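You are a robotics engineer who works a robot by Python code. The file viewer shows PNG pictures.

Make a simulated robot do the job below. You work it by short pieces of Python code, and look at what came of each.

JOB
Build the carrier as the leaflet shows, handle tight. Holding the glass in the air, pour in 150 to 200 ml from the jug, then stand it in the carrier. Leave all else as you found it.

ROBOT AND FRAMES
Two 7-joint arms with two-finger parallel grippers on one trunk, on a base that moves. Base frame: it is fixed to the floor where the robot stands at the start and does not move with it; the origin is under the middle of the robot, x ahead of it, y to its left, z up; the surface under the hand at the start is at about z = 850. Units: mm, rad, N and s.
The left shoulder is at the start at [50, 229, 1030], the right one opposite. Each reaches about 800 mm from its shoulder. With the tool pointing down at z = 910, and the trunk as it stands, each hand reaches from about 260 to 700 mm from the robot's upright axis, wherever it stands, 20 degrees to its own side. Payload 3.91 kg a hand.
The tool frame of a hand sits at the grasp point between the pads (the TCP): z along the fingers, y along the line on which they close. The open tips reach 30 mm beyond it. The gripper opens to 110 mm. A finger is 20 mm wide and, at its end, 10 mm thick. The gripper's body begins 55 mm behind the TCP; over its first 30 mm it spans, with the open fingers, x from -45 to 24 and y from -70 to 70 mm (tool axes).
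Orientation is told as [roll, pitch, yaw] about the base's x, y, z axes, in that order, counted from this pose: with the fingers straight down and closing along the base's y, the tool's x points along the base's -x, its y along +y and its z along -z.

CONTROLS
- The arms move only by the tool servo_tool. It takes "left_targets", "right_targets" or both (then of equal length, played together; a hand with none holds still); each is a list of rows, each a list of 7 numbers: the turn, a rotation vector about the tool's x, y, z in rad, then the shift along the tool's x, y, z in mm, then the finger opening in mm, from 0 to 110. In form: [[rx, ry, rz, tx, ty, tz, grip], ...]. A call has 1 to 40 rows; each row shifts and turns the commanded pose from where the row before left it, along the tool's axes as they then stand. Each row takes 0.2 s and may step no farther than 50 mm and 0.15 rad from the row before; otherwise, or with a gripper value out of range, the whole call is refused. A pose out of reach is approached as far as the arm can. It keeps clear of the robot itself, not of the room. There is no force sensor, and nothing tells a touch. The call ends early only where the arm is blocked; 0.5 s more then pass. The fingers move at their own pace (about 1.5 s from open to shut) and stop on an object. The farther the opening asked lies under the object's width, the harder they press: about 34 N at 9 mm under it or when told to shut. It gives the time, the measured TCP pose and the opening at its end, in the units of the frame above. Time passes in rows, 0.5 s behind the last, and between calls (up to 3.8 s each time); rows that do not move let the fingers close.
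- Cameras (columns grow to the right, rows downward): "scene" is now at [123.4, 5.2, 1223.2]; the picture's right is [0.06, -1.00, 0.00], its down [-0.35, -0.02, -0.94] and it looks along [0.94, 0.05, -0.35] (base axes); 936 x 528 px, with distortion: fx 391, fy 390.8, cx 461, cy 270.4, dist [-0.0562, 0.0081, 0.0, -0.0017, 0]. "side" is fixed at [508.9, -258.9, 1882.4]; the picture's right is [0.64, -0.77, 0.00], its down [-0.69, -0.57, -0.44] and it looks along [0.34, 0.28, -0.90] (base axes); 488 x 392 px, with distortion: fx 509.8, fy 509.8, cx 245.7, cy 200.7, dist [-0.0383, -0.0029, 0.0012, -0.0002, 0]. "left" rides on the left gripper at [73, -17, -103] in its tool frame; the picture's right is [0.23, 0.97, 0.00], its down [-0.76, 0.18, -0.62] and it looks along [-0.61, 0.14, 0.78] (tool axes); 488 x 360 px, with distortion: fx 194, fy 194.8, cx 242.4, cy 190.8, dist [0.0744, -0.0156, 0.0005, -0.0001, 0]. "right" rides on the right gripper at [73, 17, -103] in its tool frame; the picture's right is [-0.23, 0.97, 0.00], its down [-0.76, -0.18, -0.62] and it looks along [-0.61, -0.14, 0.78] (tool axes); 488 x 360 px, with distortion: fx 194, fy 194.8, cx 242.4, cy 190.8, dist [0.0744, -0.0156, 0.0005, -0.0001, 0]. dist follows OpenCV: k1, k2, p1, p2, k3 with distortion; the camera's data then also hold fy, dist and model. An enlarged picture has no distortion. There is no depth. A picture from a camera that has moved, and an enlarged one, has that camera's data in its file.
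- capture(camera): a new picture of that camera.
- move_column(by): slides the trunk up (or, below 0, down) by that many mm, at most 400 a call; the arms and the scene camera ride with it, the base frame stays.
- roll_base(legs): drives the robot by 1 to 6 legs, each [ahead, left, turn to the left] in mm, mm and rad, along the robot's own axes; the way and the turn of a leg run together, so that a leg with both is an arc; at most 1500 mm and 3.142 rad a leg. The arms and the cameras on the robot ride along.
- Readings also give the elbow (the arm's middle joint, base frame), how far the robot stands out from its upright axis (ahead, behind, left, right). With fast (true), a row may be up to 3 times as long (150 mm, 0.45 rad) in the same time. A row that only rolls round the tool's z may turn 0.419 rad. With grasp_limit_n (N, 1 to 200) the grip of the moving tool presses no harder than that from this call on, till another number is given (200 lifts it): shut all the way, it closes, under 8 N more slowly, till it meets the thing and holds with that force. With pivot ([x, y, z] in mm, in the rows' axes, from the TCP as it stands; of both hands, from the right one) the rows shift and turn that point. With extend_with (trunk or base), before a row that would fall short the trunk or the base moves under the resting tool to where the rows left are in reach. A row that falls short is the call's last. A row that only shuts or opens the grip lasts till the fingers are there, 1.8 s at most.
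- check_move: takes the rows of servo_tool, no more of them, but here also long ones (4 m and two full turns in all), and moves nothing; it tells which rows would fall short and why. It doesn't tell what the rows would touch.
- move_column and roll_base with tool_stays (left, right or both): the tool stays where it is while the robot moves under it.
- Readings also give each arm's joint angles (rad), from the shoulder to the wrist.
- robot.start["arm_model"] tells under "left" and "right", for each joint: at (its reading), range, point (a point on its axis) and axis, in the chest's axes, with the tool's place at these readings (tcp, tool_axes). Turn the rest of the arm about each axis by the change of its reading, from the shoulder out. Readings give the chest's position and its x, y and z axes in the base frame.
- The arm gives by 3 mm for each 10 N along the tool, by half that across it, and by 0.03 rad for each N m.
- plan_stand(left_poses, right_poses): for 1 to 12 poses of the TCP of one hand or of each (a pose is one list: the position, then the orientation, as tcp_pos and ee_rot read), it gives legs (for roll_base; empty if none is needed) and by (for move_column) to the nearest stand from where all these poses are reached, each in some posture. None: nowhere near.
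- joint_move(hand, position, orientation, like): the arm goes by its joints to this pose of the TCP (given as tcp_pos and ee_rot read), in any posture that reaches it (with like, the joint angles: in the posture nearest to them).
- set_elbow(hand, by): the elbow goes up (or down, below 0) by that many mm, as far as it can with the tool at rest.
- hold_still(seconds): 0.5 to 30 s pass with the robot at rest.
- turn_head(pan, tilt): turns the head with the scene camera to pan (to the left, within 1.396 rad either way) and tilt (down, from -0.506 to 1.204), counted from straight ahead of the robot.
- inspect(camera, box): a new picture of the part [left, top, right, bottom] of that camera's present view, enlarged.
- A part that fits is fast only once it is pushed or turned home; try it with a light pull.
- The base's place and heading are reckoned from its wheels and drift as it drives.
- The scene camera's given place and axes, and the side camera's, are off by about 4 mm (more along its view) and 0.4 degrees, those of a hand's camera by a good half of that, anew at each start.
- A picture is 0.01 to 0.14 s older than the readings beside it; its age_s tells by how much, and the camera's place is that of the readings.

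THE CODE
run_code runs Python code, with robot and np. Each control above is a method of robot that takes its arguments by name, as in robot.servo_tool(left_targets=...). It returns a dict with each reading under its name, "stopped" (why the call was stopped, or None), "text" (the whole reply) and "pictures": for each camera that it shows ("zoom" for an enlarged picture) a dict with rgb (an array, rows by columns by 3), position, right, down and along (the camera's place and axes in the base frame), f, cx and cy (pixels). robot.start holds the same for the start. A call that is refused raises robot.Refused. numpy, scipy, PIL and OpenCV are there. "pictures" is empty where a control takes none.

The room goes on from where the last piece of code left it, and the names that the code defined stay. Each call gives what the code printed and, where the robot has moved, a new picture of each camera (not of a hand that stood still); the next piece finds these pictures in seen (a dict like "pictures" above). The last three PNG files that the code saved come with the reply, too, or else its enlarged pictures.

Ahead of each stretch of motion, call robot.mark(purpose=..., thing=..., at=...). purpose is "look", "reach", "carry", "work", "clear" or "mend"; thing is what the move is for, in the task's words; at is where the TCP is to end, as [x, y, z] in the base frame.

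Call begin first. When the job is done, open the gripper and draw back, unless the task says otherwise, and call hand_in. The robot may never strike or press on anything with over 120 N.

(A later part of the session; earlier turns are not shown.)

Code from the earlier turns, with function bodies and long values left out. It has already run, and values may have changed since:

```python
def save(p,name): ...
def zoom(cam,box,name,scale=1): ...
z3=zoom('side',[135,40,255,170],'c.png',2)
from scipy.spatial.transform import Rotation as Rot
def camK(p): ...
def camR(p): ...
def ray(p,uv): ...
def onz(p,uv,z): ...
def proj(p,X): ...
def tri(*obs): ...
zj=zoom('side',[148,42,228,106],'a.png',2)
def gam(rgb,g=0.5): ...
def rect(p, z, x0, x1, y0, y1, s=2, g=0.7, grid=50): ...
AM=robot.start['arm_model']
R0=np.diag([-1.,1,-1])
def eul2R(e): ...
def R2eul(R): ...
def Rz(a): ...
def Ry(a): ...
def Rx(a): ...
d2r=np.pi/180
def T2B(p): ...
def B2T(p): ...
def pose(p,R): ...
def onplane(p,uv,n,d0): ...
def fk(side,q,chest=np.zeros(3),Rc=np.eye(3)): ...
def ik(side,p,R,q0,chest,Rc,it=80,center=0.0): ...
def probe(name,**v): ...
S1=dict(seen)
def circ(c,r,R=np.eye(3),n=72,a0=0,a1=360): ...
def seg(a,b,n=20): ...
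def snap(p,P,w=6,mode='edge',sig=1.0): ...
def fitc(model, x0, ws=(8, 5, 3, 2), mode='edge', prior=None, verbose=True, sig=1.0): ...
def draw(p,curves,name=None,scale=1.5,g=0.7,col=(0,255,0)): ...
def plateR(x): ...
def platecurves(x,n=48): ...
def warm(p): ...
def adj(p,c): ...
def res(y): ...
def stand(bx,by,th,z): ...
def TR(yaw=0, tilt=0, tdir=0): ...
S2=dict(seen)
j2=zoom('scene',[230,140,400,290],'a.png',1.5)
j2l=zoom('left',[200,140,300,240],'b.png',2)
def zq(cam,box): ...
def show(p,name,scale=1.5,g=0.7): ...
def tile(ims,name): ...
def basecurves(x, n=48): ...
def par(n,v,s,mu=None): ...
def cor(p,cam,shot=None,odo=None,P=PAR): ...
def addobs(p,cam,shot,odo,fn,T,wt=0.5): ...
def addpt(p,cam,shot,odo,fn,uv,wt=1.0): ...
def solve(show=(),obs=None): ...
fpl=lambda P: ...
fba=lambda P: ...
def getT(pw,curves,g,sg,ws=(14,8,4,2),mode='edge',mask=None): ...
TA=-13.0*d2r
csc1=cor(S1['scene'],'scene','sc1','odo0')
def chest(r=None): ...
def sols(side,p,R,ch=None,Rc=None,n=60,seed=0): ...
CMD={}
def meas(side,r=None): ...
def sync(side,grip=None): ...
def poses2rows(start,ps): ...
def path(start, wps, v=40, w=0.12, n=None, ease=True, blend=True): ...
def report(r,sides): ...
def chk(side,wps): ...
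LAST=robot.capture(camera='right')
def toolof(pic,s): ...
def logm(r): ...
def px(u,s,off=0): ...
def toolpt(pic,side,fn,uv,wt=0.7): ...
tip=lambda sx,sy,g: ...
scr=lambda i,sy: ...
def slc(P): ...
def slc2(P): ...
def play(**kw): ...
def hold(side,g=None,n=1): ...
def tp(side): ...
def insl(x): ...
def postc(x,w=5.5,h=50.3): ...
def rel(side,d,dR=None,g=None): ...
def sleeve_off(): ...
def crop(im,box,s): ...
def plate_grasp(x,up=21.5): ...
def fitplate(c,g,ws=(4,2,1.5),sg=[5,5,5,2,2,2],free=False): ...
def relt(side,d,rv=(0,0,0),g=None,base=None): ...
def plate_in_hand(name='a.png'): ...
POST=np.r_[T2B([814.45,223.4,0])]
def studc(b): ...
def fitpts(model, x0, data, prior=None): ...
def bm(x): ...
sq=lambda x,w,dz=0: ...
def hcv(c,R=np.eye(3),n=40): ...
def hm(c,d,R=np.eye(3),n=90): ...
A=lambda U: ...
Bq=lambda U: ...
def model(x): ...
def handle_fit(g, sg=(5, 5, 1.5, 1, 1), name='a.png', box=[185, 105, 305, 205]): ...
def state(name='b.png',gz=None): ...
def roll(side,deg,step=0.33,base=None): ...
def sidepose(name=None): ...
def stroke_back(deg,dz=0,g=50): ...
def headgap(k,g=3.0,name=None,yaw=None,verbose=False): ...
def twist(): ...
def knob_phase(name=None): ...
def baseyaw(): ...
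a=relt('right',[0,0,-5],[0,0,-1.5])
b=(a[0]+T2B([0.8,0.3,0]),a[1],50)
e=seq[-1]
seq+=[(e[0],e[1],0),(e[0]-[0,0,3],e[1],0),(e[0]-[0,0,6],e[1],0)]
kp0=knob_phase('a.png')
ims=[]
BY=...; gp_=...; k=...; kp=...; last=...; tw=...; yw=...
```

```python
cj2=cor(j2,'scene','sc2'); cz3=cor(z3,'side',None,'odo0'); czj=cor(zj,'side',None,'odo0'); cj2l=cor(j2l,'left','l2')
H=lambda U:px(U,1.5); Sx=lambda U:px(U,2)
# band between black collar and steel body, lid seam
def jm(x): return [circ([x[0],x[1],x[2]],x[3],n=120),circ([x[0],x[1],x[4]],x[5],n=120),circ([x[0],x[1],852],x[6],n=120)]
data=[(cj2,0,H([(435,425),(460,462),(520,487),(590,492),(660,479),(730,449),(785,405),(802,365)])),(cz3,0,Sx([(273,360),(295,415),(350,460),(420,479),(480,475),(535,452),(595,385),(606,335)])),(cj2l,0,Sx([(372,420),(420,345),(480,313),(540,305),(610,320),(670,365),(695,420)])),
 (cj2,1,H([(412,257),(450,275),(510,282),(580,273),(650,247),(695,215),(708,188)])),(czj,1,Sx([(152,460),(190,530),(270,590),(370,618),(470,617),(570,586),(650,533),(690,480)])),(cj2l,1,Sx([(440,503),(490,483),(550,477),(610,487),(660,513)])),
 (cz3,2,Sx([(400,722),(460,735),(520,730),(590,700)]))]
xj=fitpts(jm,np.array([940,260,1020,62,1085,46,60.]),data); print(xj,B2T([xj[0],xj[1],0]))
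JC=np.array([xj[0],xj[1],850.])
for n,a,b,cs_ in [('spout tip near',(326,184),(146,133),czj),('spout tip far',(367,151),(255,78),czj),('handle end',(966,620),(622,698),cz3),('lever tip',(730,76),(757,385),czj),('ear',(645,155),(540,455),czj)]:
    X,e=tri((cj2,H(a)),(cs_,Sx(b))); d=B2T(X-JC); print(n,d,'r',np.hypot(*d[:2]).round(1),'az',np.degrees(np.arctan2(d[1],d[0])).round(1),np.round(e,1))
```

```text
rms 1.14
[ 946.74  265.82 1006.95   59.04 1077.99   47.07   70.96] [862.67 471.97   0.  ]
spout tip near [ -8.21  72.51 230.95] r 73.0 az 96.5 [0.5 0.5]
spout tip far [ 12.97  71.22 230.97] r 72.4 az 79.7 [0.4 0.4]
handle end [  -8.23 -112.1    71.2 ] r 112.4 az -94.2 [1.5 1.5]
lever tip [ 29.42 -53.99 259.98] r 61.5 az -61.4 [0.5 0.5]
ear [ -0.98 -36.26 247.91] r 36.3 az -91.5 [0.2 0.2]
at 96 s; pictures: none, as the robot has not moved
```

```python
JAZ=88.0
from scipy.interpolate import CubicSpline
def jugR(az): return Rz(TA+az*d2r)   # jug frame: x toward the spout, z up
def handle_surf(x,n=40,m=24):
    # centre line control points (r,z), half thickness, half width
    pts=x[:14].reshape(7,2); th=x[14:17]; w=x[17:20]; s=np.linspace(0,1,n); cs=CubicSpline(np.linspace(0,1,7),pts)
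    c=cs(s); t=cs(s,1); t/=np.linalg.norm(t,axis=1)[:,None]; nn=np.c_[-t[:,1],t[:,0]]
    a=np.linspace(0,2*np.pi,m,endpoint=False); T=np.interp(s,[0,.5,1],th); W=np.interp(s,[0,.5,1],w)
    ca=np.sign(np.cos(a))*abs(np.cos(a))**0.75; sa=np.sign(np.sin(a))*abs(np.sin(a))**0.75
    rz=c[:,None,:]+nn[:,None,:]*(T[:,None]*ca)[...,None]
    return np.stack([-rz[...,0],W[:,None]*sa,rz[...,1]],-1)
def sil(p,P):
    uv=proj(p,P.reshape(-1,3)).reshape(P.shape[0],-1,2); c=uv.mean(1); t=np.gradient(c,axis=0); t/=np.linalg.norm(t,axis=1)[:,None]; n=np.c_[t[:,1],-t[:,0]]
    d=((uv-c[:,None])*n[:,None]).sum(-1); i=np.arange(len(c)); return P[i,d.argmax(1)],P[i,d.argmin(1)]
def hmodel(x):
    P=handle_surf(x,m=96)@jugR(x[20]).T+JC; return [c for p in (cj2,cz3,cj2l) for c in sil(p,P)]
data=[(cj2,0,H([(725,224),(770,230),(820,247),(870,272),(905,305),(935,360),(960,430),(980,510),(990,575)])),(cj2,1,H([(720,302),(760,301),(810,315),(850,342),(880,385),(905,445),(925,510),(945,590)])),
 (cz3,2,Sx([(535,315),(565,362),(600,410),(630,480),(645,550),(653,620),(653,665)])),(cz3,3,Sx([(478,380),(520,425),(555,480),(578,550),(591,620),(595,675)])),
 (cj2l,4,Sx([(390,522),(330,498),(275,460),(240,410),(225,340),(232,260),(250,195)])),(cj2l,5,Sx([(385,440),(340,422),(305,390),(284,345),(277,280),(283,200)]))]
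x0=np.r_[45,212, 72,212, 98,198, 112,168, 117,135, 117,102, 112,72, 9,8,6, 14,13,11, 87.]
def tryfit(sw):
    d=[(p,(i^1) if sw[i//2] else i,U) for p,i,U in data]
    return d
C=hmodel(x0); sw=[]
for k in range(3):
    p,_,U=data[2*k]; V=data[2*k+1][2]
    f=lambda c,U:np.linalg.norm(proj(p,c)[None]-U[:,None],axis=2).min(1).mean()
    sw.append(f(C[2*k],U)+f(C[2*k+1],V)>f(C[2*k+1],U)+f(C[2*k],V))
xhd=fitpts(hmodel,x0,tryfit(sw),prior=lambda x:(x-x0)/np.r_[[6]*14,[3]*6,3]); print(sw,xhd[:14].reshape(7,2),xhd[14:])
Ps=handle_surf(xhd,n=25)@jugR(xhd[20]).T+JC
PROF=np.array([(0,62),(6,67),(30,71),(60,72),(100,69),(130,64.5),(157,59),(180,52),(205,46),(228,47),(240,44),(250,32),(255,10)],float)
body=[circ(JC+[0,0,z],r,n=60) for z,r in PROF]
draw(cj2,list(Ps)+body,'a.png',1.5,0.5); draw(cz3,list(Ps)+body,'b.png',2,0.5); draw(cj2l,list(Ps)+body,'c.png',2,0.5);
```

```text
rms 0.94
[np.False_, np.False_, np.False_] [[ 51.39 211.51]
 [ 71.7  212.79]
 [ 98.77 201.44]
 [110.86 169.29]
 [113.79 133.04]
 [114.58 104.14]
 [110.89  72.39]] [ 9.88  6.8   5.34 12.83 10.95 11.93 86.97]
at 96 s; pictures: a.png, b.png, c.png
```

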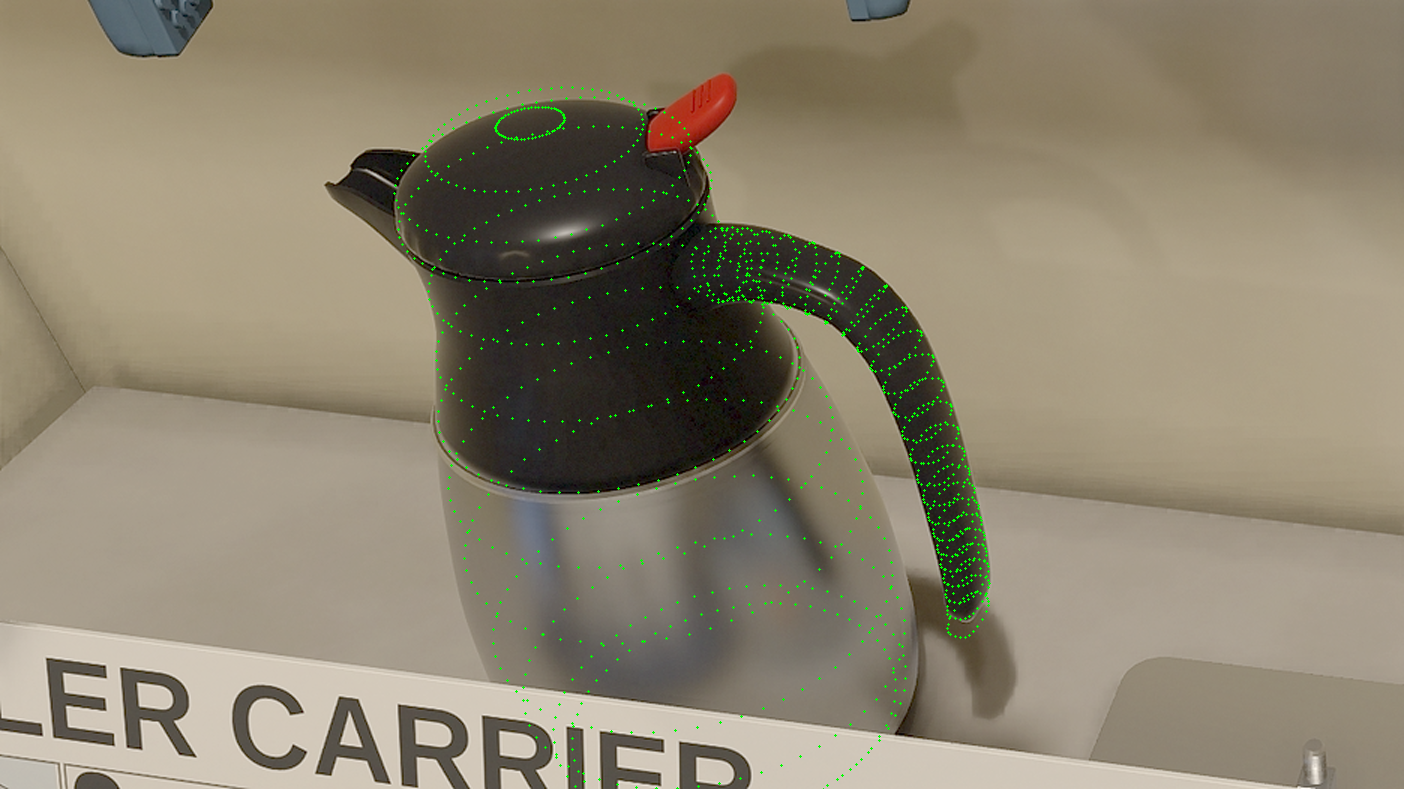

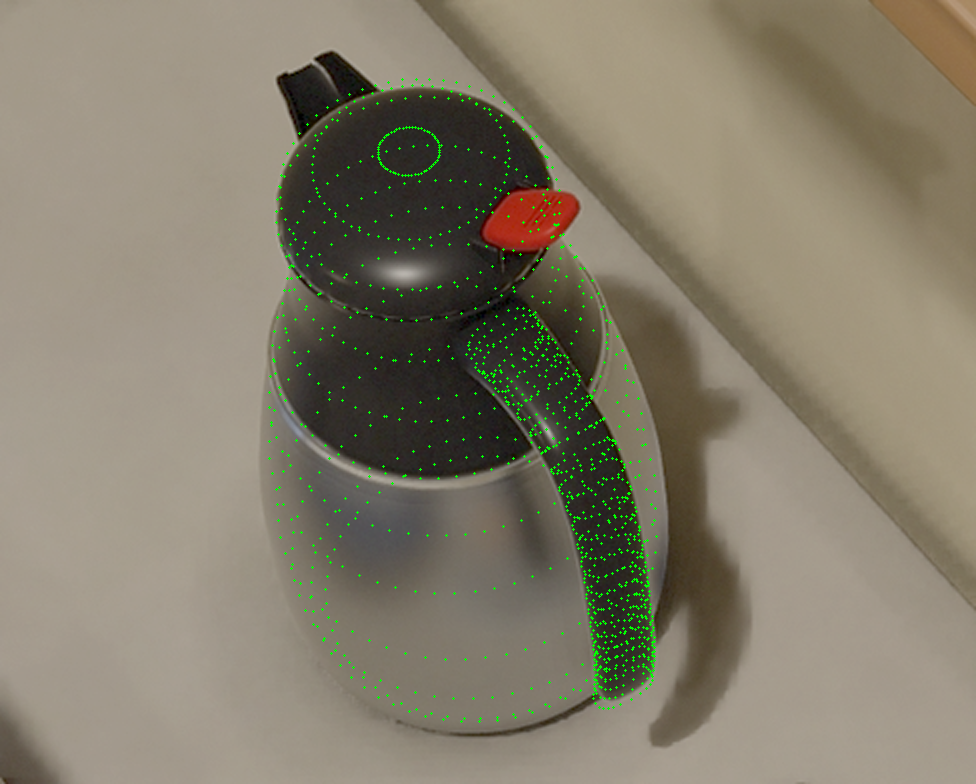

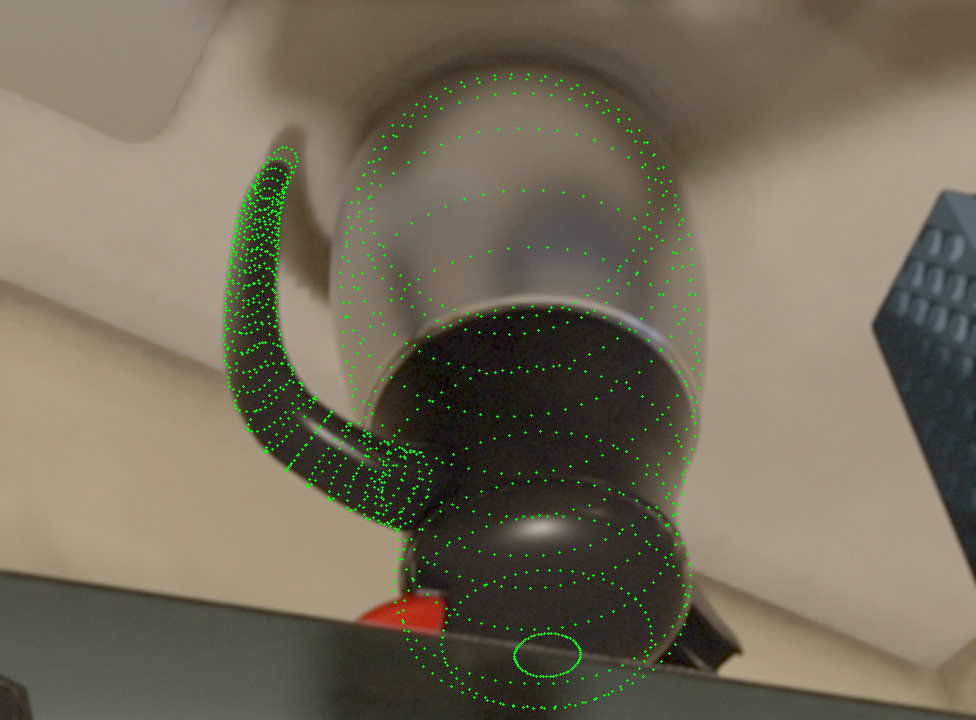

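```python
def ikn(side,p,R,q0,ch,Rc,it=40,gain=0.15):
    # IK with a pull away from the joint limits
    q=np.array(q0,float); rg=np.array(AM[side]['range']); lo,hi=rg[:,0]+0.02,rg[:,1]-0.02; mid=rg.mean(1); hw=(rg[:,1]-rg[:,0])/2
    for k in range(it):
        t,Rt,pts,axs=fk(side,q,ch,Rc)
        e=np.r_[(p-t)/300,Rot.from_matrix(R@Rt.T).as_rotvec()]
        J=np.r_[np.cross(axs,t-pts).T/300,axs.T]; Ji=J.T@np.linalg.inv(J@J.T+1e-4*np.eye(6))
        g=-((q-mid)/hw)**5/hw*3
        dq=Ji@e+((np.eye(7)-Ji@J)@g*gain if k<it-6 else 0)
        dq*=min(1,0.3/max(1e-9,np.abs(dq).max())); q=np.clip(q+dq,lo,hi)
        if k>=5 and np.abs(dq).max()<2e-3: break
    t,Rt,pts,axs=fk(side,q,ch,Rc)
    return q,np.linalg.norm(p-t),Rot.from_matrix(R@Rt.T).magnitude(),pts,min((q-rg[:,0]).min(),(rg[:,1]-q).min())
def graspB(pdeg=50,zg=138,back=6,rg=113.7):
    # tool pose in the jug frame (x spout, y, z up); approach along -y, pitched down; camera on the upper side
    pr=pdeg*d2r; z=np.array([0,-np.cos(pr),-np.sin(pr)]); x=np.array([0,-np.sin(pr),np.cos(pr)]); y=np.cross(z,x)
    return np.array([-rg,0,zg])-back*z,np.c_[x,y,z]
LIP=np.array([72,0,229.])
def jugpose(lip,psi,phi):
    Rj=Rz(TA+psi*d2r)@Ry(phi*d2r); return T2B(lip)-Rj@LIP,Rj
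def tool_for(jp,G): return jp[0]+jp[1]@G[0],jp[1]@G[1]
GB=graspB()
pk=tool_for((JC,jugR(87)),GB); print(B2T(pk[0]),Rz(-TA)@pk[1])
for th in [16,0]:
    ch,Rc=stand(243,74,th,1260)
    print('theta',th,'left now',LAST['left_joint angles'])
    for q,pts,m in sorted(sols('left',pk[0],pk[1],ch,Rc,n=40),key=lambda s:-s[2])[:8]: print('  ',q,B2T(pts[3]).round(),round(m,2))
```

```text
[852.87 358.63 992.6 ] [[ 0.76 -0.05  0.64]
 [-0.04 -1.   -0.03]
 [ 0.64  0.   -0.77]]
theta 16 left now [1.932, 0.468, -1.422, 1.466, -1.267, 1.904, -2.066]
   [ 1.33  0.44 -1.57  1.23 -2.16  0.81  0.67] [ 466.  496. 1192.] 0.7
   [ 1.55  0.41 -1.96  1.23 -1.99  0.62  0.83] [ 480.  490. 1247.] 0.61
   [ 1.57  0.4  -2.    1.23 -1.97  0.6   0.84] [ 481.  487. 1253.] 0.57
   [ 1.25  0.44 -1.43  1.23  0.92 -0.87 -2.53] [ 461.  493. 1172.] 0.47
   [ 1.22  0.43 -1.38  1.23  0.89 -0.89 -2.55] [ 459.  492. 1164.] 0.45
   [ 0.95  0.31 -0.87  1.23  0.63 -1.09 -2.8 ] [ 447.  455. 1096.] 0.2
   [ 0.91  0.28 -0.79  1.24  0.58 -1.12 -2.85] [ 446.  446. 1087.] 0.15
   [ 0.72 -0.2  -0.    1.23  0.02 -1.28  2.89] [ 451.  309. 1044.] 0.11
theta 0 left now [1.932, 0.468, -1.422, 1.466, -1.267, 1.904, -2.066]
   [ 1.12  0.89 -1.31  1.58  0.81 -0.93 -2.35] [ 483.  532. 1173.] 0.65
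   [ 1.36  0.91 -1.65  1.58 -2.26  0.81  0.92] [ 495.  535. 1214.] 0.6
   [ 0.89  0.82 -0.97  1.58  0.73 -1.05 -2.5 ] [ 473.  519. 1128.] 0.5
   [ 1.66  0.85 -2.09  1.58 -2.21  0.65  1.12] [ 512.  523. 1269.] 0.47
   [ 0.68  0.68 -0.61  1.58  0.6  -1.18 -2.69] [ 463.  488. 1077.] 0.31
   [ 0.58 -0.15  0.36  1.58 -0.07 -1.42  2.73] [ 477.  262. 1013.] 0.25
   [ 0.58 -0.16  0.37  1.58 -0.08 -1.42  2.72] [ 478.  260. 1014.] 0.24
   [ 0.61  0.57 -0.44  1.58  0.52 -1.25 -2.8 ] [ 460.  462. 1052.] 0.2
at 96 s; pictures: none, as the robot has not moved
```

```python
import itertools,time
t0=time.time(); RES=[]
qpick=np.array([1.4,0.44,-1.6,1.23,-2.1,0.8,0.7])
for th in [16,0]:
    ch,Rc=stand(243,74,th,1260)
    for psi,lx,ly in itertools.product([90,60,30,0,-30,-60],[560,680,780],[-200,-80,40]):
        q=qpick.copy(); worst=9; ok=True; qs=[]
        for phi in [0,30,50,70,88]:
            p,R=tool_for(jugpose([lx,ly,1110 if phi==0 else 1060],psi,phi),GB)
            q,e1,e2,pts,m=ikn('left',p,R,q,ch,Rc,it=30); qs.append((q.copy(),B2T(pts[3]),B2T(pts[5])))
            if e1>2 or e2>0.02: ok=False; break
            worst=min(worst,m)
        if ok: RES.append((th,psi,lx,ly,worst,qs))
print(time.time()-t0)
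for r_ in RES:
    if r_[4]>0.12: print(r_[:4],round(r_[4],2),'q@70',r_[5][3][0],'elbow',r_[5][3][1].round(),'wrist',r_[5][3][2].round())
```

```text
2.443909168243408
(16, 30, 560, 40) 0.17 q@70 [ 1.17  0.19 -1.29  2.21 -1.41  0.69  0.99] elbow [ 492.  425. 1145.] wrist [ 490.  145. 1255.]
(16, 30, 680, 40) 0.33 q@70 [ 1.24  0.14 -1.25  1.78 -1.    0.85  0.51] elbow [ 505.  412. 1166.] wrist [ 610.  145. 1255.]
(16, 30, 780, 40) 0.35 q@70 [ 1.36  0.01 -1.29  1.31 -0.74  1.03  0.19] elbow [ 525.  376. 1199.] wrist [ 710.  145. 1255.]
(16, 0, 560, -80) 0.23 q@70 [ 1.32 -0.11 -1.4   1.77 -0.72  0.99  0.27] elbow [ 528.  338. 1187.] wrist [ 552.   46. 1255.]
(16, 0, 680, 40) 0.32 q@70 [ 1.42  0.15 -1.41  1.54 -0.45  1.38 -0.04] elbow [ 515.  420. 1218.] wrist [ 672.  166. 1255.]
(0, 60, 680, 40) 0.18 q@70 [ 1.1   0.27 -1.15  2.08 -2.25  0.76  1.7 ] elbow [ 567.  369. 1129.] wrist [ 567.   96. 1255.]
(0, 60, 780, 40) 0.25 q@70 [ 1.31  0.3  -1.28  1.72 -1.77  0.51  1.32] elbow [ 586.  378. 1188.] wrist [ 667.   96. 1255.]
(0, 30, 680, -80) 0.16 q@70 [ 1.3   0.1  -1.31  1.75 -1.27  0.61  0.8 ] elbow [ 593.  316. 1180.] wrist [ 610.   25. 1255.]
(0, 30, 680, 40) 0.3 q@70 [ 1.17  0.46 -1.16  2.04 -1.17  0.75  0.73] elbow [ 559.  425. 1156.] wrist [ 610.  145. 1255.]
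(0, 30, 780, -80) 0.24 q@70 [ 1.33  0.04 -1.25  1.35 -0.95  0.82  0.4 ] elbow [ 596.  296. 1191.] wrist [ 710.   25. 1255.]
(0, 30, 780, 40) 0.52 q@70 [ 1.23  0.37 -1.14  1.64 -0.93  0.93  0.41] elbow [ 574.  399. 1170.] wrist [ 710.  145. 1255.]
(0, 0, 560, -80) 0.21 q@70 [ 1.2   0.14 -1.27  1.99 -0.97  0.9   0.52] elbow [ 584.  327. 1154.] wrist [ 552.   46. 1255.]
(0, 0, 680, -80) 0.42 q@70 [ 1.32  0.14 -1.29  1.58 -0.67  1.15  0.17] elbow [ 594.  329. 1188.] wrist [ 672.   46. 1255.]
(0, 0, 780, -80) 0.22 q@70 [ 1.46  0.03 -1.39  1.08 -0.47  1.41 -0.08] elbow [ 602.  293. 1229.] wrist [ 772.   46. 1255.]
(0, 0, 780, 40) 0.3 q@70 [ 1.44  0.38 -1.39  1.37 -0.42  1.48 -0.1 ] elbow [ 586.  401. 1226.] wrist [ 772.  166. 1255.]
(0, -30, 560, -80) 0.13 q@70 [ 1.44  0.16 -1.45  1.75 -0.41  1.39 -0.05] elbow [ 600.  331. 1221.] wrist [ 616.   33. 1255.]
at 96 s; pictures: none, as the robot has not moved
```

```python
k=zq('scene',[620,420,870,528]); ck=cor(k,'scene'); cS2=cor(S2['scene'],'scene','sc2'); cS1r=cor(S1['right'],'right','r1','odo0')
TUM={}
for n,uv in [('T2',(692,465)),('T3',(817,503))]:
    g=onz(cS2,uv,942.3)
    x=fitc(lambda x:[(p,circ([x[0],x[1],942.3],27.8)) for p in (cS2,cS1r,csc1)],g[:2],ws=(4,2,1.5)); TUM[n]=np.r_[x,942.3]; print(n,B2T(TUM[n]))
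TUM['T1']=np.array([668.9,-146.3,942.3]); print(B2T(TUM['T1']))
draw(ck,[circ(TUM[n],27.8) for n in('T2','T3')],'a.png',1.3)
CY=-18.5
def hole(sx,sy): return np.r_[T2B([814.4,223.0,0])+Rz(CY*d2r)@[49*sx,49*sy,0]]
HOLE=dict(BL=hole(1,1),BR=hole(1,-1),FL=hole(-1,1),FR=hole(-1,-1)); print({k:B2T(v) for k,v in HOLE.items()})
Rc_=CMD['right'][1]; e=Rot.from_matrix(Rz(-TA)@Rc_@R0.T).as_euler('xyz')/d2r; print('yaw now',e)
Z=lambda z:np.array([0,0,z])
chk('right',[(CMD['right'][0]+Z(70),Rc_,80),(T2B([730,30,1080]),TR(-190),80),(TUM['T2']+Z(90),TR(-205),80),(TUM['T2']+Z(10),TR(-205),80),(TUM['T2']+Z(50),TR(-205),80),(T2B([640,-100,1075]),TR(-210),80),(T2B([750,100,1085]),TR(-225),80),(HOLE['FL']+Z(1060),TR(-230),80),(HOLE['FL']+Z(953),TR(-230),80)])
```

```text
n 180 med 0.45
T2 [ 547.72 -148.93  942.3 ]
n 171 med 0.26
T3 [ 529.33 -287.06  942.3 ]
[684.67   7.92 942.3 ]
{'BL': array([867.87, 267.08,   0.  ]), 'BR': array([858.48, 169.53,   0.  ]), 'FL': array([770.32, 276.47,   0.  ]), 'FR': array([760.93, 178.92,   0.  ])}
yaw now [  0.    0.  167.5]
right hand would fall short: row 3, 4, 5 (row 3: joint 4 at its end (1 is at the shoulder); short by 43.0 mm and 0.035 rad; another posture of the arm reaches the last pose; with extend_with the robot looks for a place from which the rows are in reach)
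at 96 s; pictures: scene, side, a.png
```

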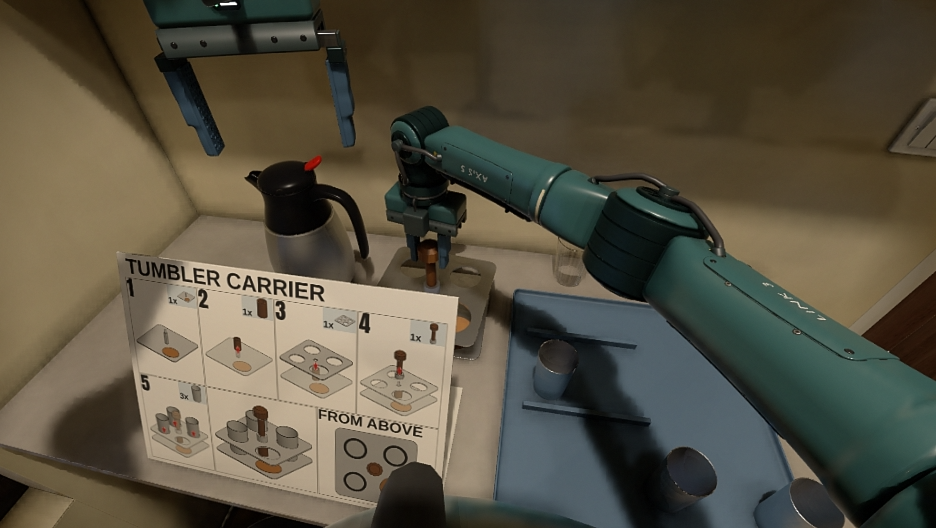

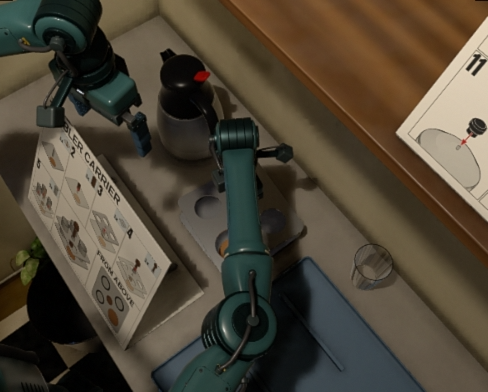

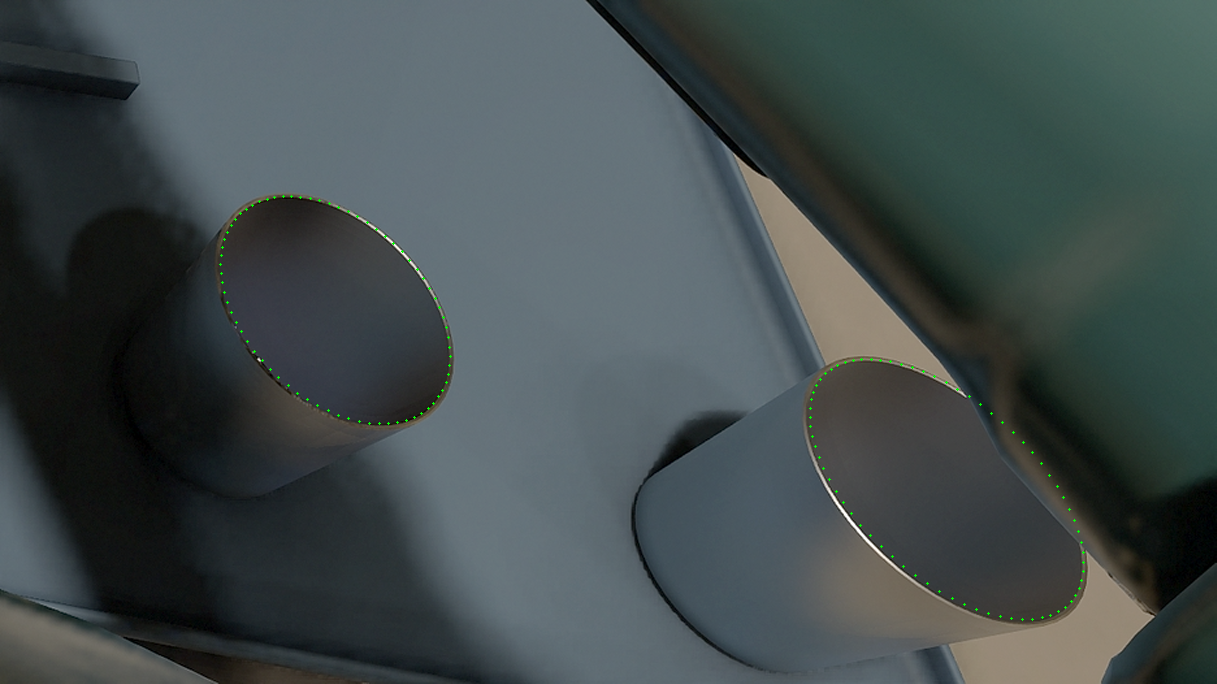

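```python
robot.mark(purpose='clear',thing='handle',at=(CMD['right'][0]+Z(60)).tolist())
a=relt('right',[0,0,-5.5],[0,0,-1.2])
play(right=[a,(a[0],a[1],56)],quiet=True)
robot.mark(purpose='reach',thing='tumbler',at=(TUM['T1']+Z(10)).tolist())
c0=CMD['right'][0].copy(); w0=(c0+Z(36),CMD['right'][1],64)
ps=path(CMD['right'],[w0],v=16,ease=False)+path(w0,[(c0+T2B([-10,-25,62]),TR(-194),72),(T2B([725,60,1055]),TR(-205),76),(TUM['T1']+Z(56),TR(-210),76)],v=42)
play(right=ps)
def tum_fit(side,g,name='a.png',box=[160,70,330,200],zs=1.0):
    h=zq(side,box); c=cor(h,side); p,R=toolof(h,side); g=np.array(g,float)
    x=fitc(lambda x:[(c,circ(x[:3],x[3],n=90))],np.r_[g,27.7],ws=(14,7,3,2),mode='edge',prior=lambda x:[(x[2]-g[2])/zs*3,(x[3]-27.7)/0.3*3])
    d=R.T@(x[:3]-p); print('rim',B2T(x[:3]),x[3],'in tool',d); draw(c,[circ(x[:3],x[3])],name,2,0.5); return x[:3],d
_,d=tum_fit('right',TUM['T1'])
k=zq('side',[160,150,320,300]); ck=cor(k,'side',None,'odo0'); xpl=fitplate(ck,np.r_[POST[:2],906,-18.5,0,0],sg=[5,5,.5,2,.5,.5]); print('plate',B2T(xpl[:3]),xpl[3:6]); draw(ck,platecurves(xpl),'b.png',2);
```

```text
right t 99.5 T [683.26   7.8  998.1 ] err [-1.41 -0.12 -0.2 ] rot err(deg) [-0.11 -0.07 -0.18] grip 76.1 
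  q [ 1.11  0.83 -1.27  1.98 -1.87  1.65  1.91] elbow [ 608. -281. 1172.] chest [ 250.3   18.4 1264. ]
n 68 med 0.36
rim [685.66   8.59 942.32] 28.29943789441289 in tool [ 0.78 -0.51 54.27]
n 290 med 0.36
plate [813.73 222.43 905.74] [-18.3   -0.7    0.98]
at 100 s; pictures: scene, right, side, a.png, b.png
```

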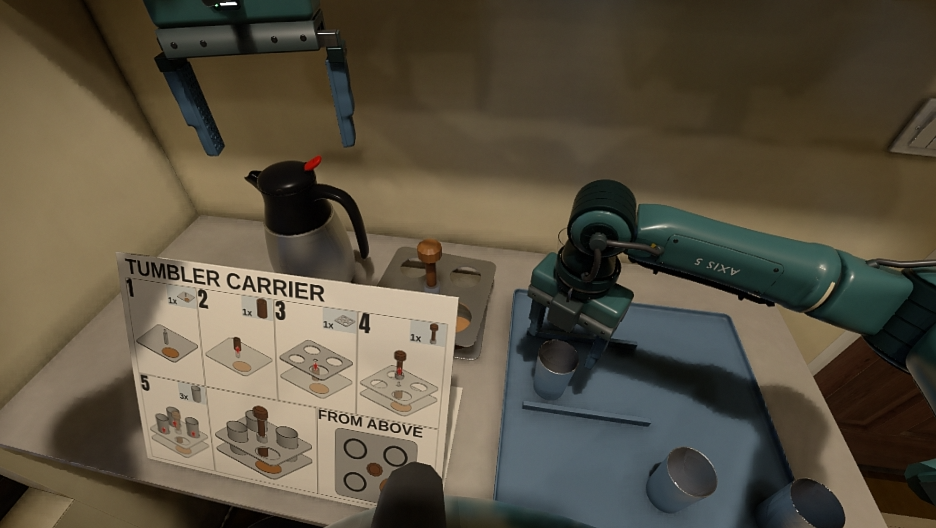

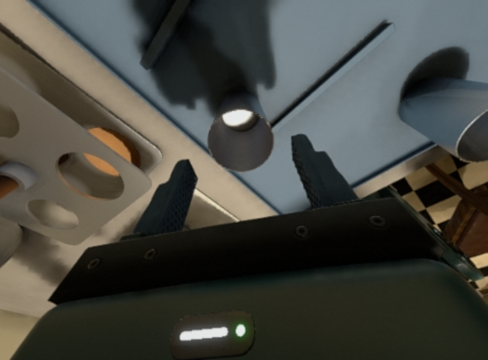

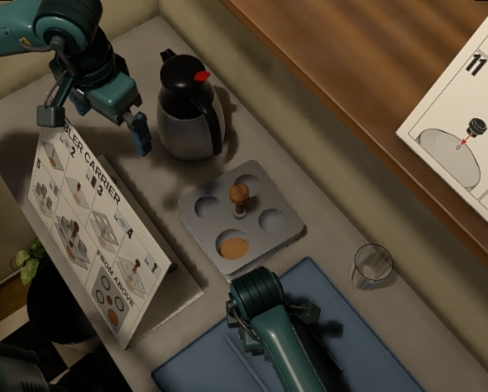

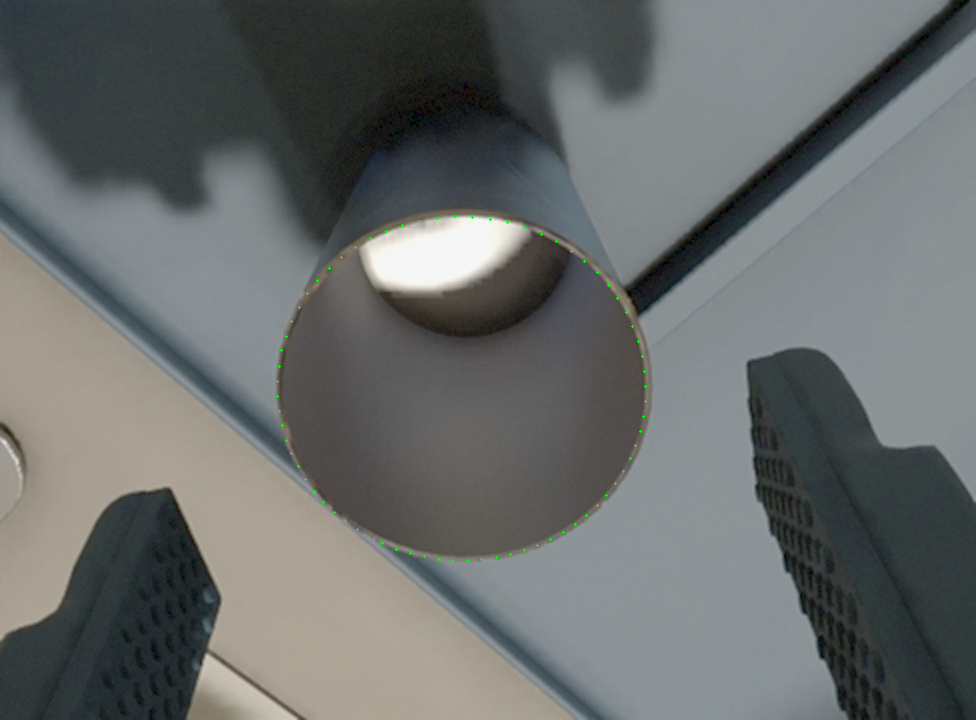

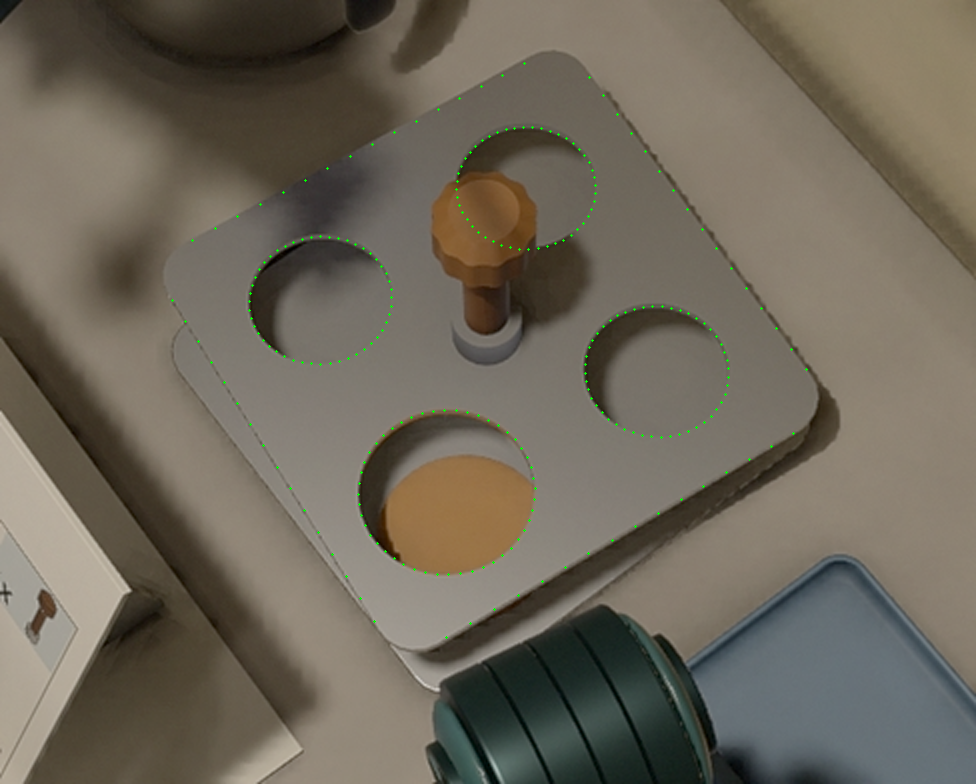

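```python
CY=-18.4; HOLE=dict(BL=hole(1,1),BR=hole(1,-1),FL=hole(-1,1),FR=hole(-1,-1))
t=relt('right',[d[0],d[1],d[2]-10],g=68)
play(right=path(CMD['right'],[t],v=18)+[(t[0],t[1],0)],grasp_limit_n=12)
robot.mark(purpose='carry',thing='tumbler',at=(HOLE['FL']+Z(954)).tolist())
c0=CMD['right'][0].copy()
wps=[(c0+Z(35),TR(-210),0),(T2B([705,45,1025]),TR(-214),0),(T2B([738,150,1036]),TR(-224),0),(T2B([745,235,1036]),TR(-229),0),(HOLE['FL']+Z(1026),TR(-230),0)]
play(right=path(CMD['right'],wps,v=36))
def tum_hole(side,key,name='a.png',gz=10):
    h=zq(side,[150,50,340,215]); c=cor(h,side); p,R=toolof(h,side)
    g=p+R@[0,0,gz]; x=fitc(lambda x:[(c,circ(x[:3],28.1,n=90))],g,ws=(12,6,3,2),prior=lambda x:[(x[2]-g[2])/0.5])
    az=np.degrees(np.arctan2(*(c['position']-g)[[1,0]]))
    hw=zq(side,[40,0,440,210]); cw=cor(hw,side)
    xp=fitplate(cw,np.r_[POST[:2],906,CY,0,0],ws=(8,4,2),sg=[5,5,2,1,.5,.5]); sx,sy=dict(BL=(1,1),BR=(1,-1),FL=(-1,1),FR=(-1,-1))[key]
    hc=xp[:3]+plateR(xp)@[49*sx,49*sy,0]
    print('rim',B2T(x),'in tool',R.T@(x-p),'plate',B2T(xp[:3]),xp[3:6],'rim-hole',B2T(x-hc))
    tile([draw(c,[circ(x,28.1),circ(x-Z(88),23.5),circ(hc,28.7)],scale=2,g=0.5),draw(cw,platecurves(xp),scale=2,g=0.5)],name); return B2T(x-hc)
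off=tum_hole('right','FL')
```

```text
right t 101.9 T [684.11   8.1  954.1 ] err [-1.48  0.13  0.07] rot err(deg) [ 0.16  0.04 -0.18] grip 56.5 
  q [ 1.05  0.82 -1.34  1.93 -1.95  1.54  1.88] elbow [ 602. -281. 1158.] chest [ 250.5   18.1 1265.7]
right t 104.6 T [ 770.28  276.36 1026.5 ] err [ 0.05 -0.04  0.5 ] rot err(deg) [ 0.11 -0.13 -0.29] grip 56.5 
  q [ 1.37 -0.14 -1.31  0.73 -1.92  1.61  2.  ] elbow [ 623.   11. 1207.] chest [ 250.5   18.  1265.7]
n 72 med 0.36
n 174 med 0.33
rim [ 771.55  274.9  1016.03] in tool [1.16 0.22 8.66] plate [816.6  222.53 905.47] [-18.12   0.18   0.34] rim-hole [ -0.63  -0.81 110.12]
at 105 s; pictures: scene, right, side, a.png
```

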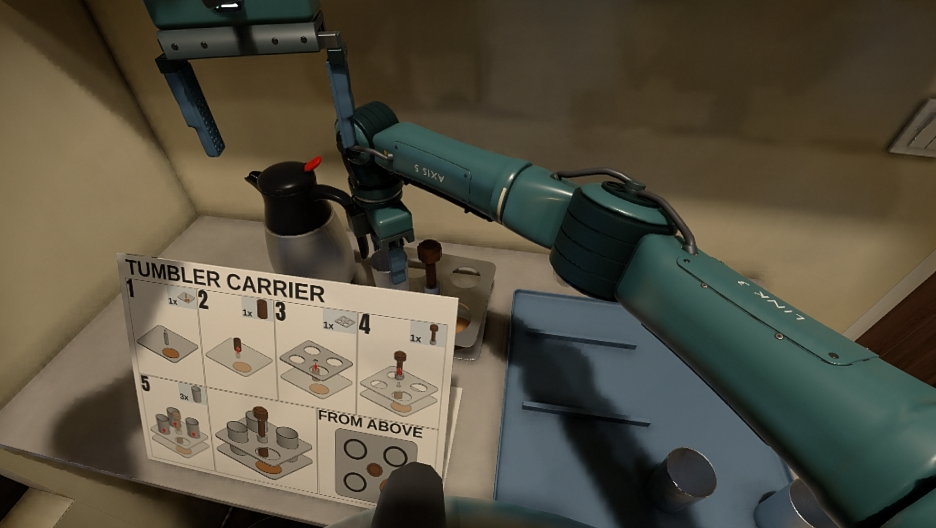

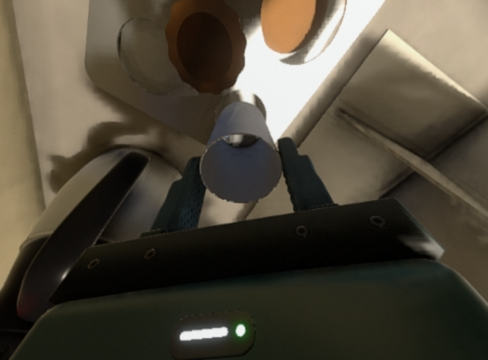

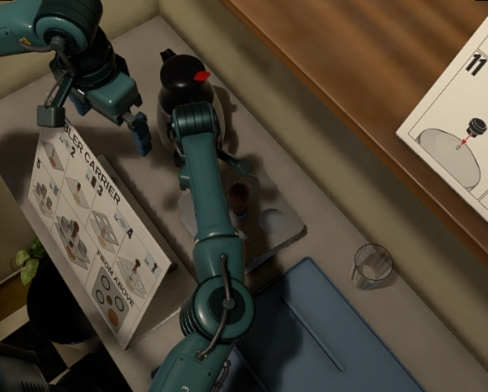

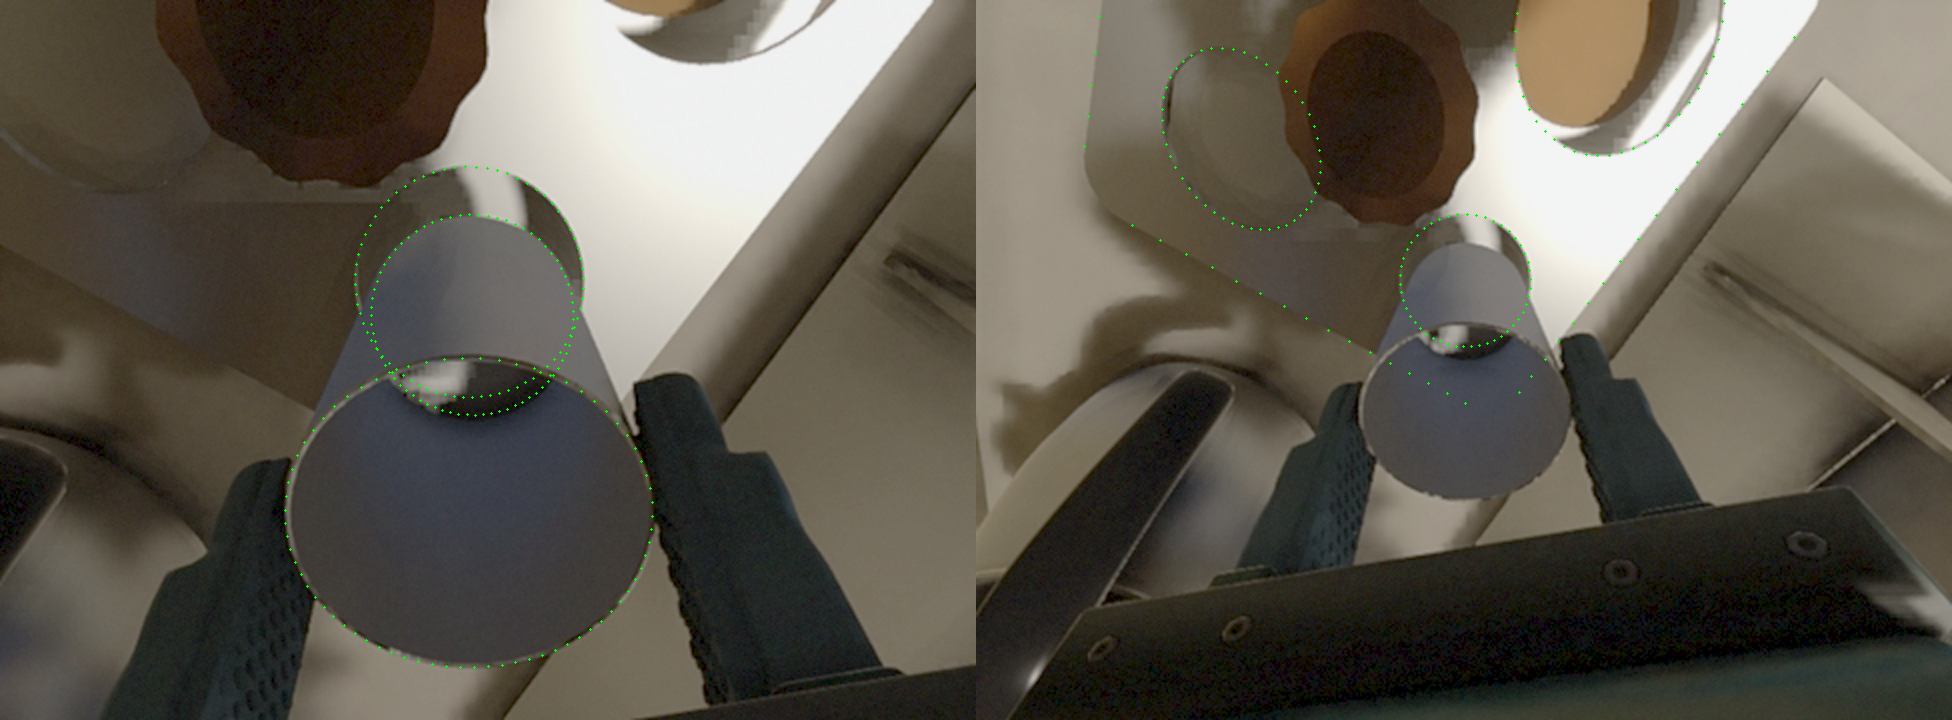

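```python
dz=off[2]-38+0.3
play(right=path(CMD['right'],[rel('right',[0.6,0.8,-14]),rel('right',[0.6,0.8,-dz+8]),],v=16,ease=False)+[rel('right',[0.6,0.8,-dz+3]),rel('right',[0.6,0.8,-dz])])
off2=tum_hole('right','FL',gz=8.7)
```

```text
right t 106.1 T [771.08 276.85 955.1 ] err [ 0.26 -0.34  1.52] rot err(deg) [ 0.1  -0.29 -0.29] grip 56.5 
  q [ 1.27 -0.2  -1.36  0.58 -1.96  1.47  1.93] elbow [ 609.   27. 1182.] chest [ 250.2   18.  1265.8]
n 70 med 0.27
n 139 med 0.44
rim [773.22 274.54 945.93] in tool [1.84 0.37 8.16] plate [815.72 222.54 902.76] [-17.98   1.62   2.2 ] rim-hole [ 2.03 -0.99 39.9 ]
at 106 s; pictures: scene, right, side, a.png
```

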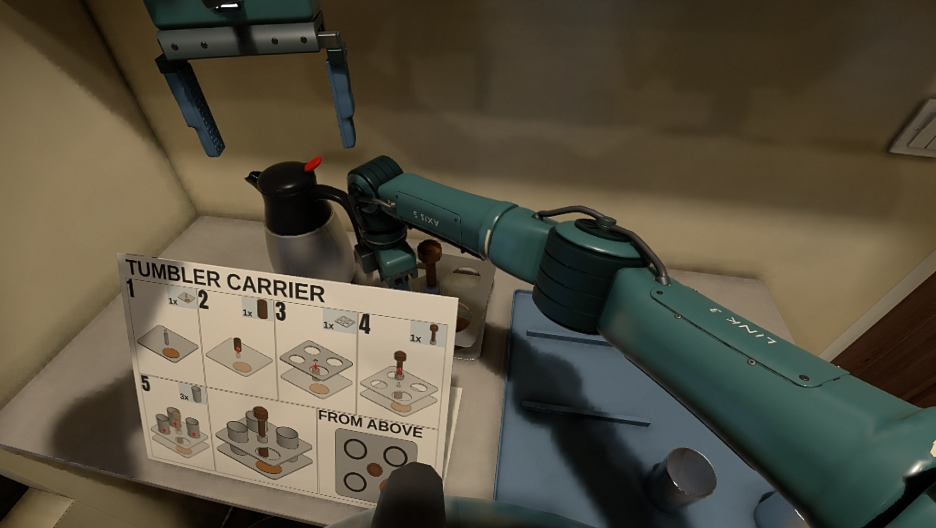

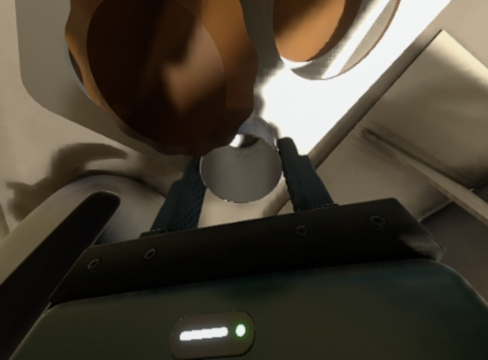

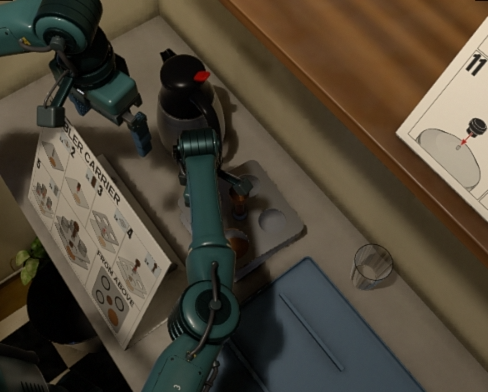

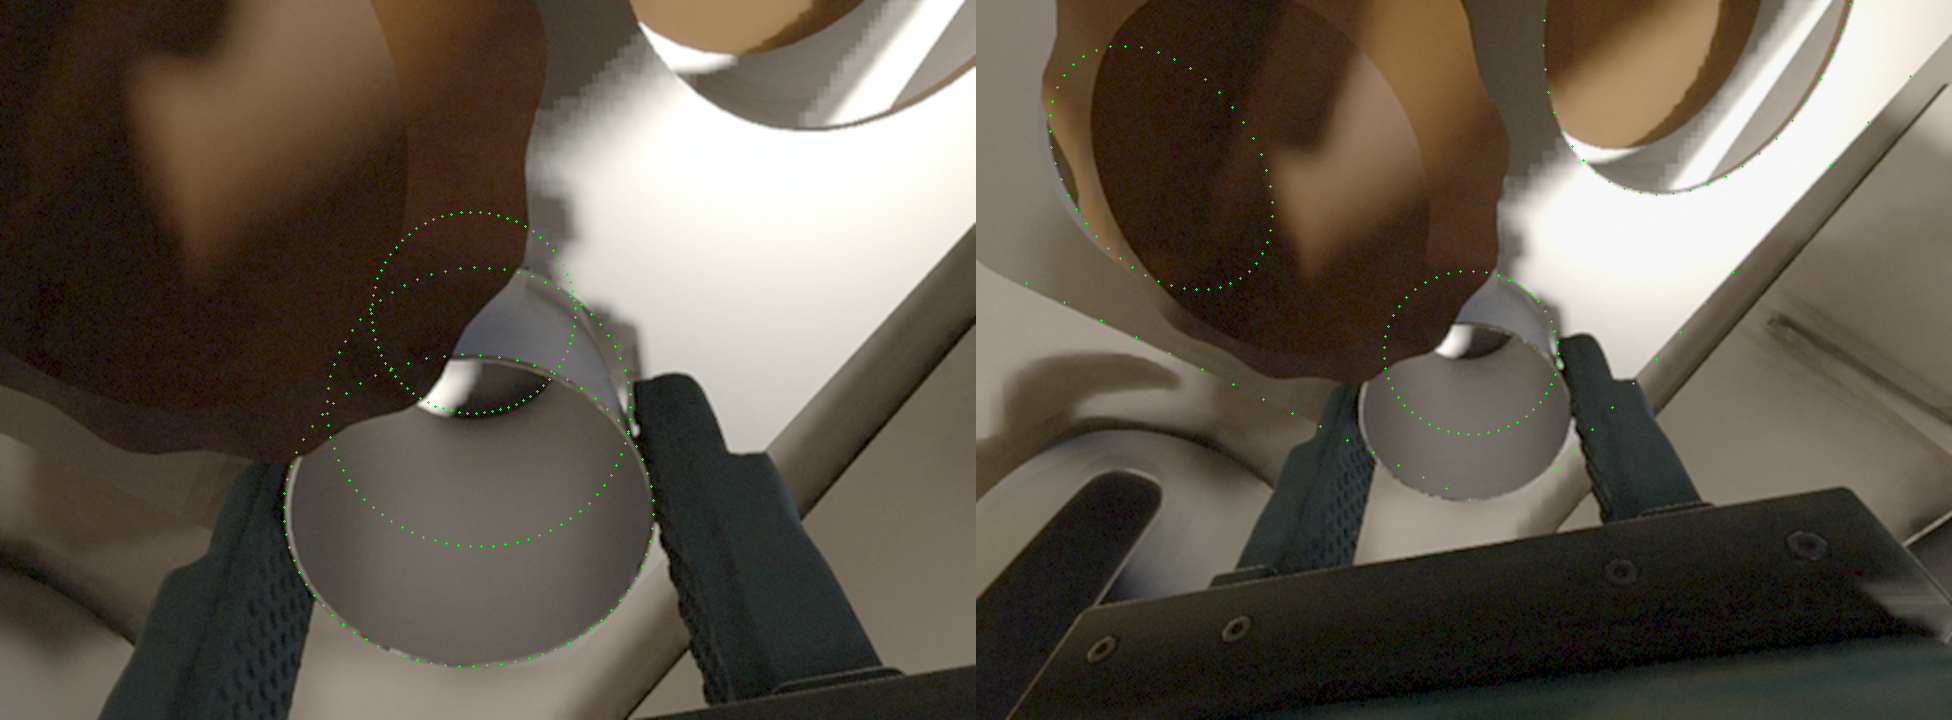

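```python
robot.mark(purpose='clear',thing='tumbler',at=(CMD['right'][0]+Z(60)).tolist())
play(right=[rel('right',[0,0,0],g=68)],quiet=True)
robot.mark(purpose='reach',thing='second tumbler',at=(TUM['T3']+Z(10)).tolist())
c0=CMD['right'][0].copy(); w0=(c0+Z(45),CMD['right'][1],70)
wps=[(c0+T2B([-6,-15,100]),TR(-227),74),(T2B([740,120,1075]),TR(-205),76),(T2B([660,-150,1050]),TR(-150),76),(T2B([560,-285,1015]),TR(-118),76),(TUM['T3']+Z(52),TR(-110),76)]
rr=robot.check_move(right_targets=poses2rows(CMD['right'],[w0]+wps+[(TUM['T3']+Z(10),TR(-110),76),(TUM['T3']+Z(40),TR(-110),76),(T2B([600,-260,1050]),TR(-100),76),(T2B([800,20,1060]),TR(-60),76),(HOLE['BR']+Z(1026),TR(-50),76),(HOLE['BR']+Z(954),TR(-50),76)])); print(rr['text'])
if 'every row' in rr['text']:
    play(right=path(CMD['right'],[w0],v=18,ease=False)+path(w0,wps,v=46,w=0.135))
    _,d=tum_fit('right',TUM['T3'])
```

```text
every row is in reach
right t 111.8 T [ 528.46 -287.7   994.1 ] err [-0.87 -0.64 -0.2 ] rot err(deg) [ 0.2  -0.13 -0.19] grip 76.3 
  q [ 1.04  2.11 -1.61  2.44 -1.78  1.04 -0.55] elbow [ 314. -431. 1342.] chest [ 250.7   18.9 1267.6]
n 84 med 0.24
rim [ 528.85 -286.01  942.31] 28.493493101589433 in tool [ 1.06  0.21 51.5 ]
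at 112 s; pictures: scene, right, side, a.png
```

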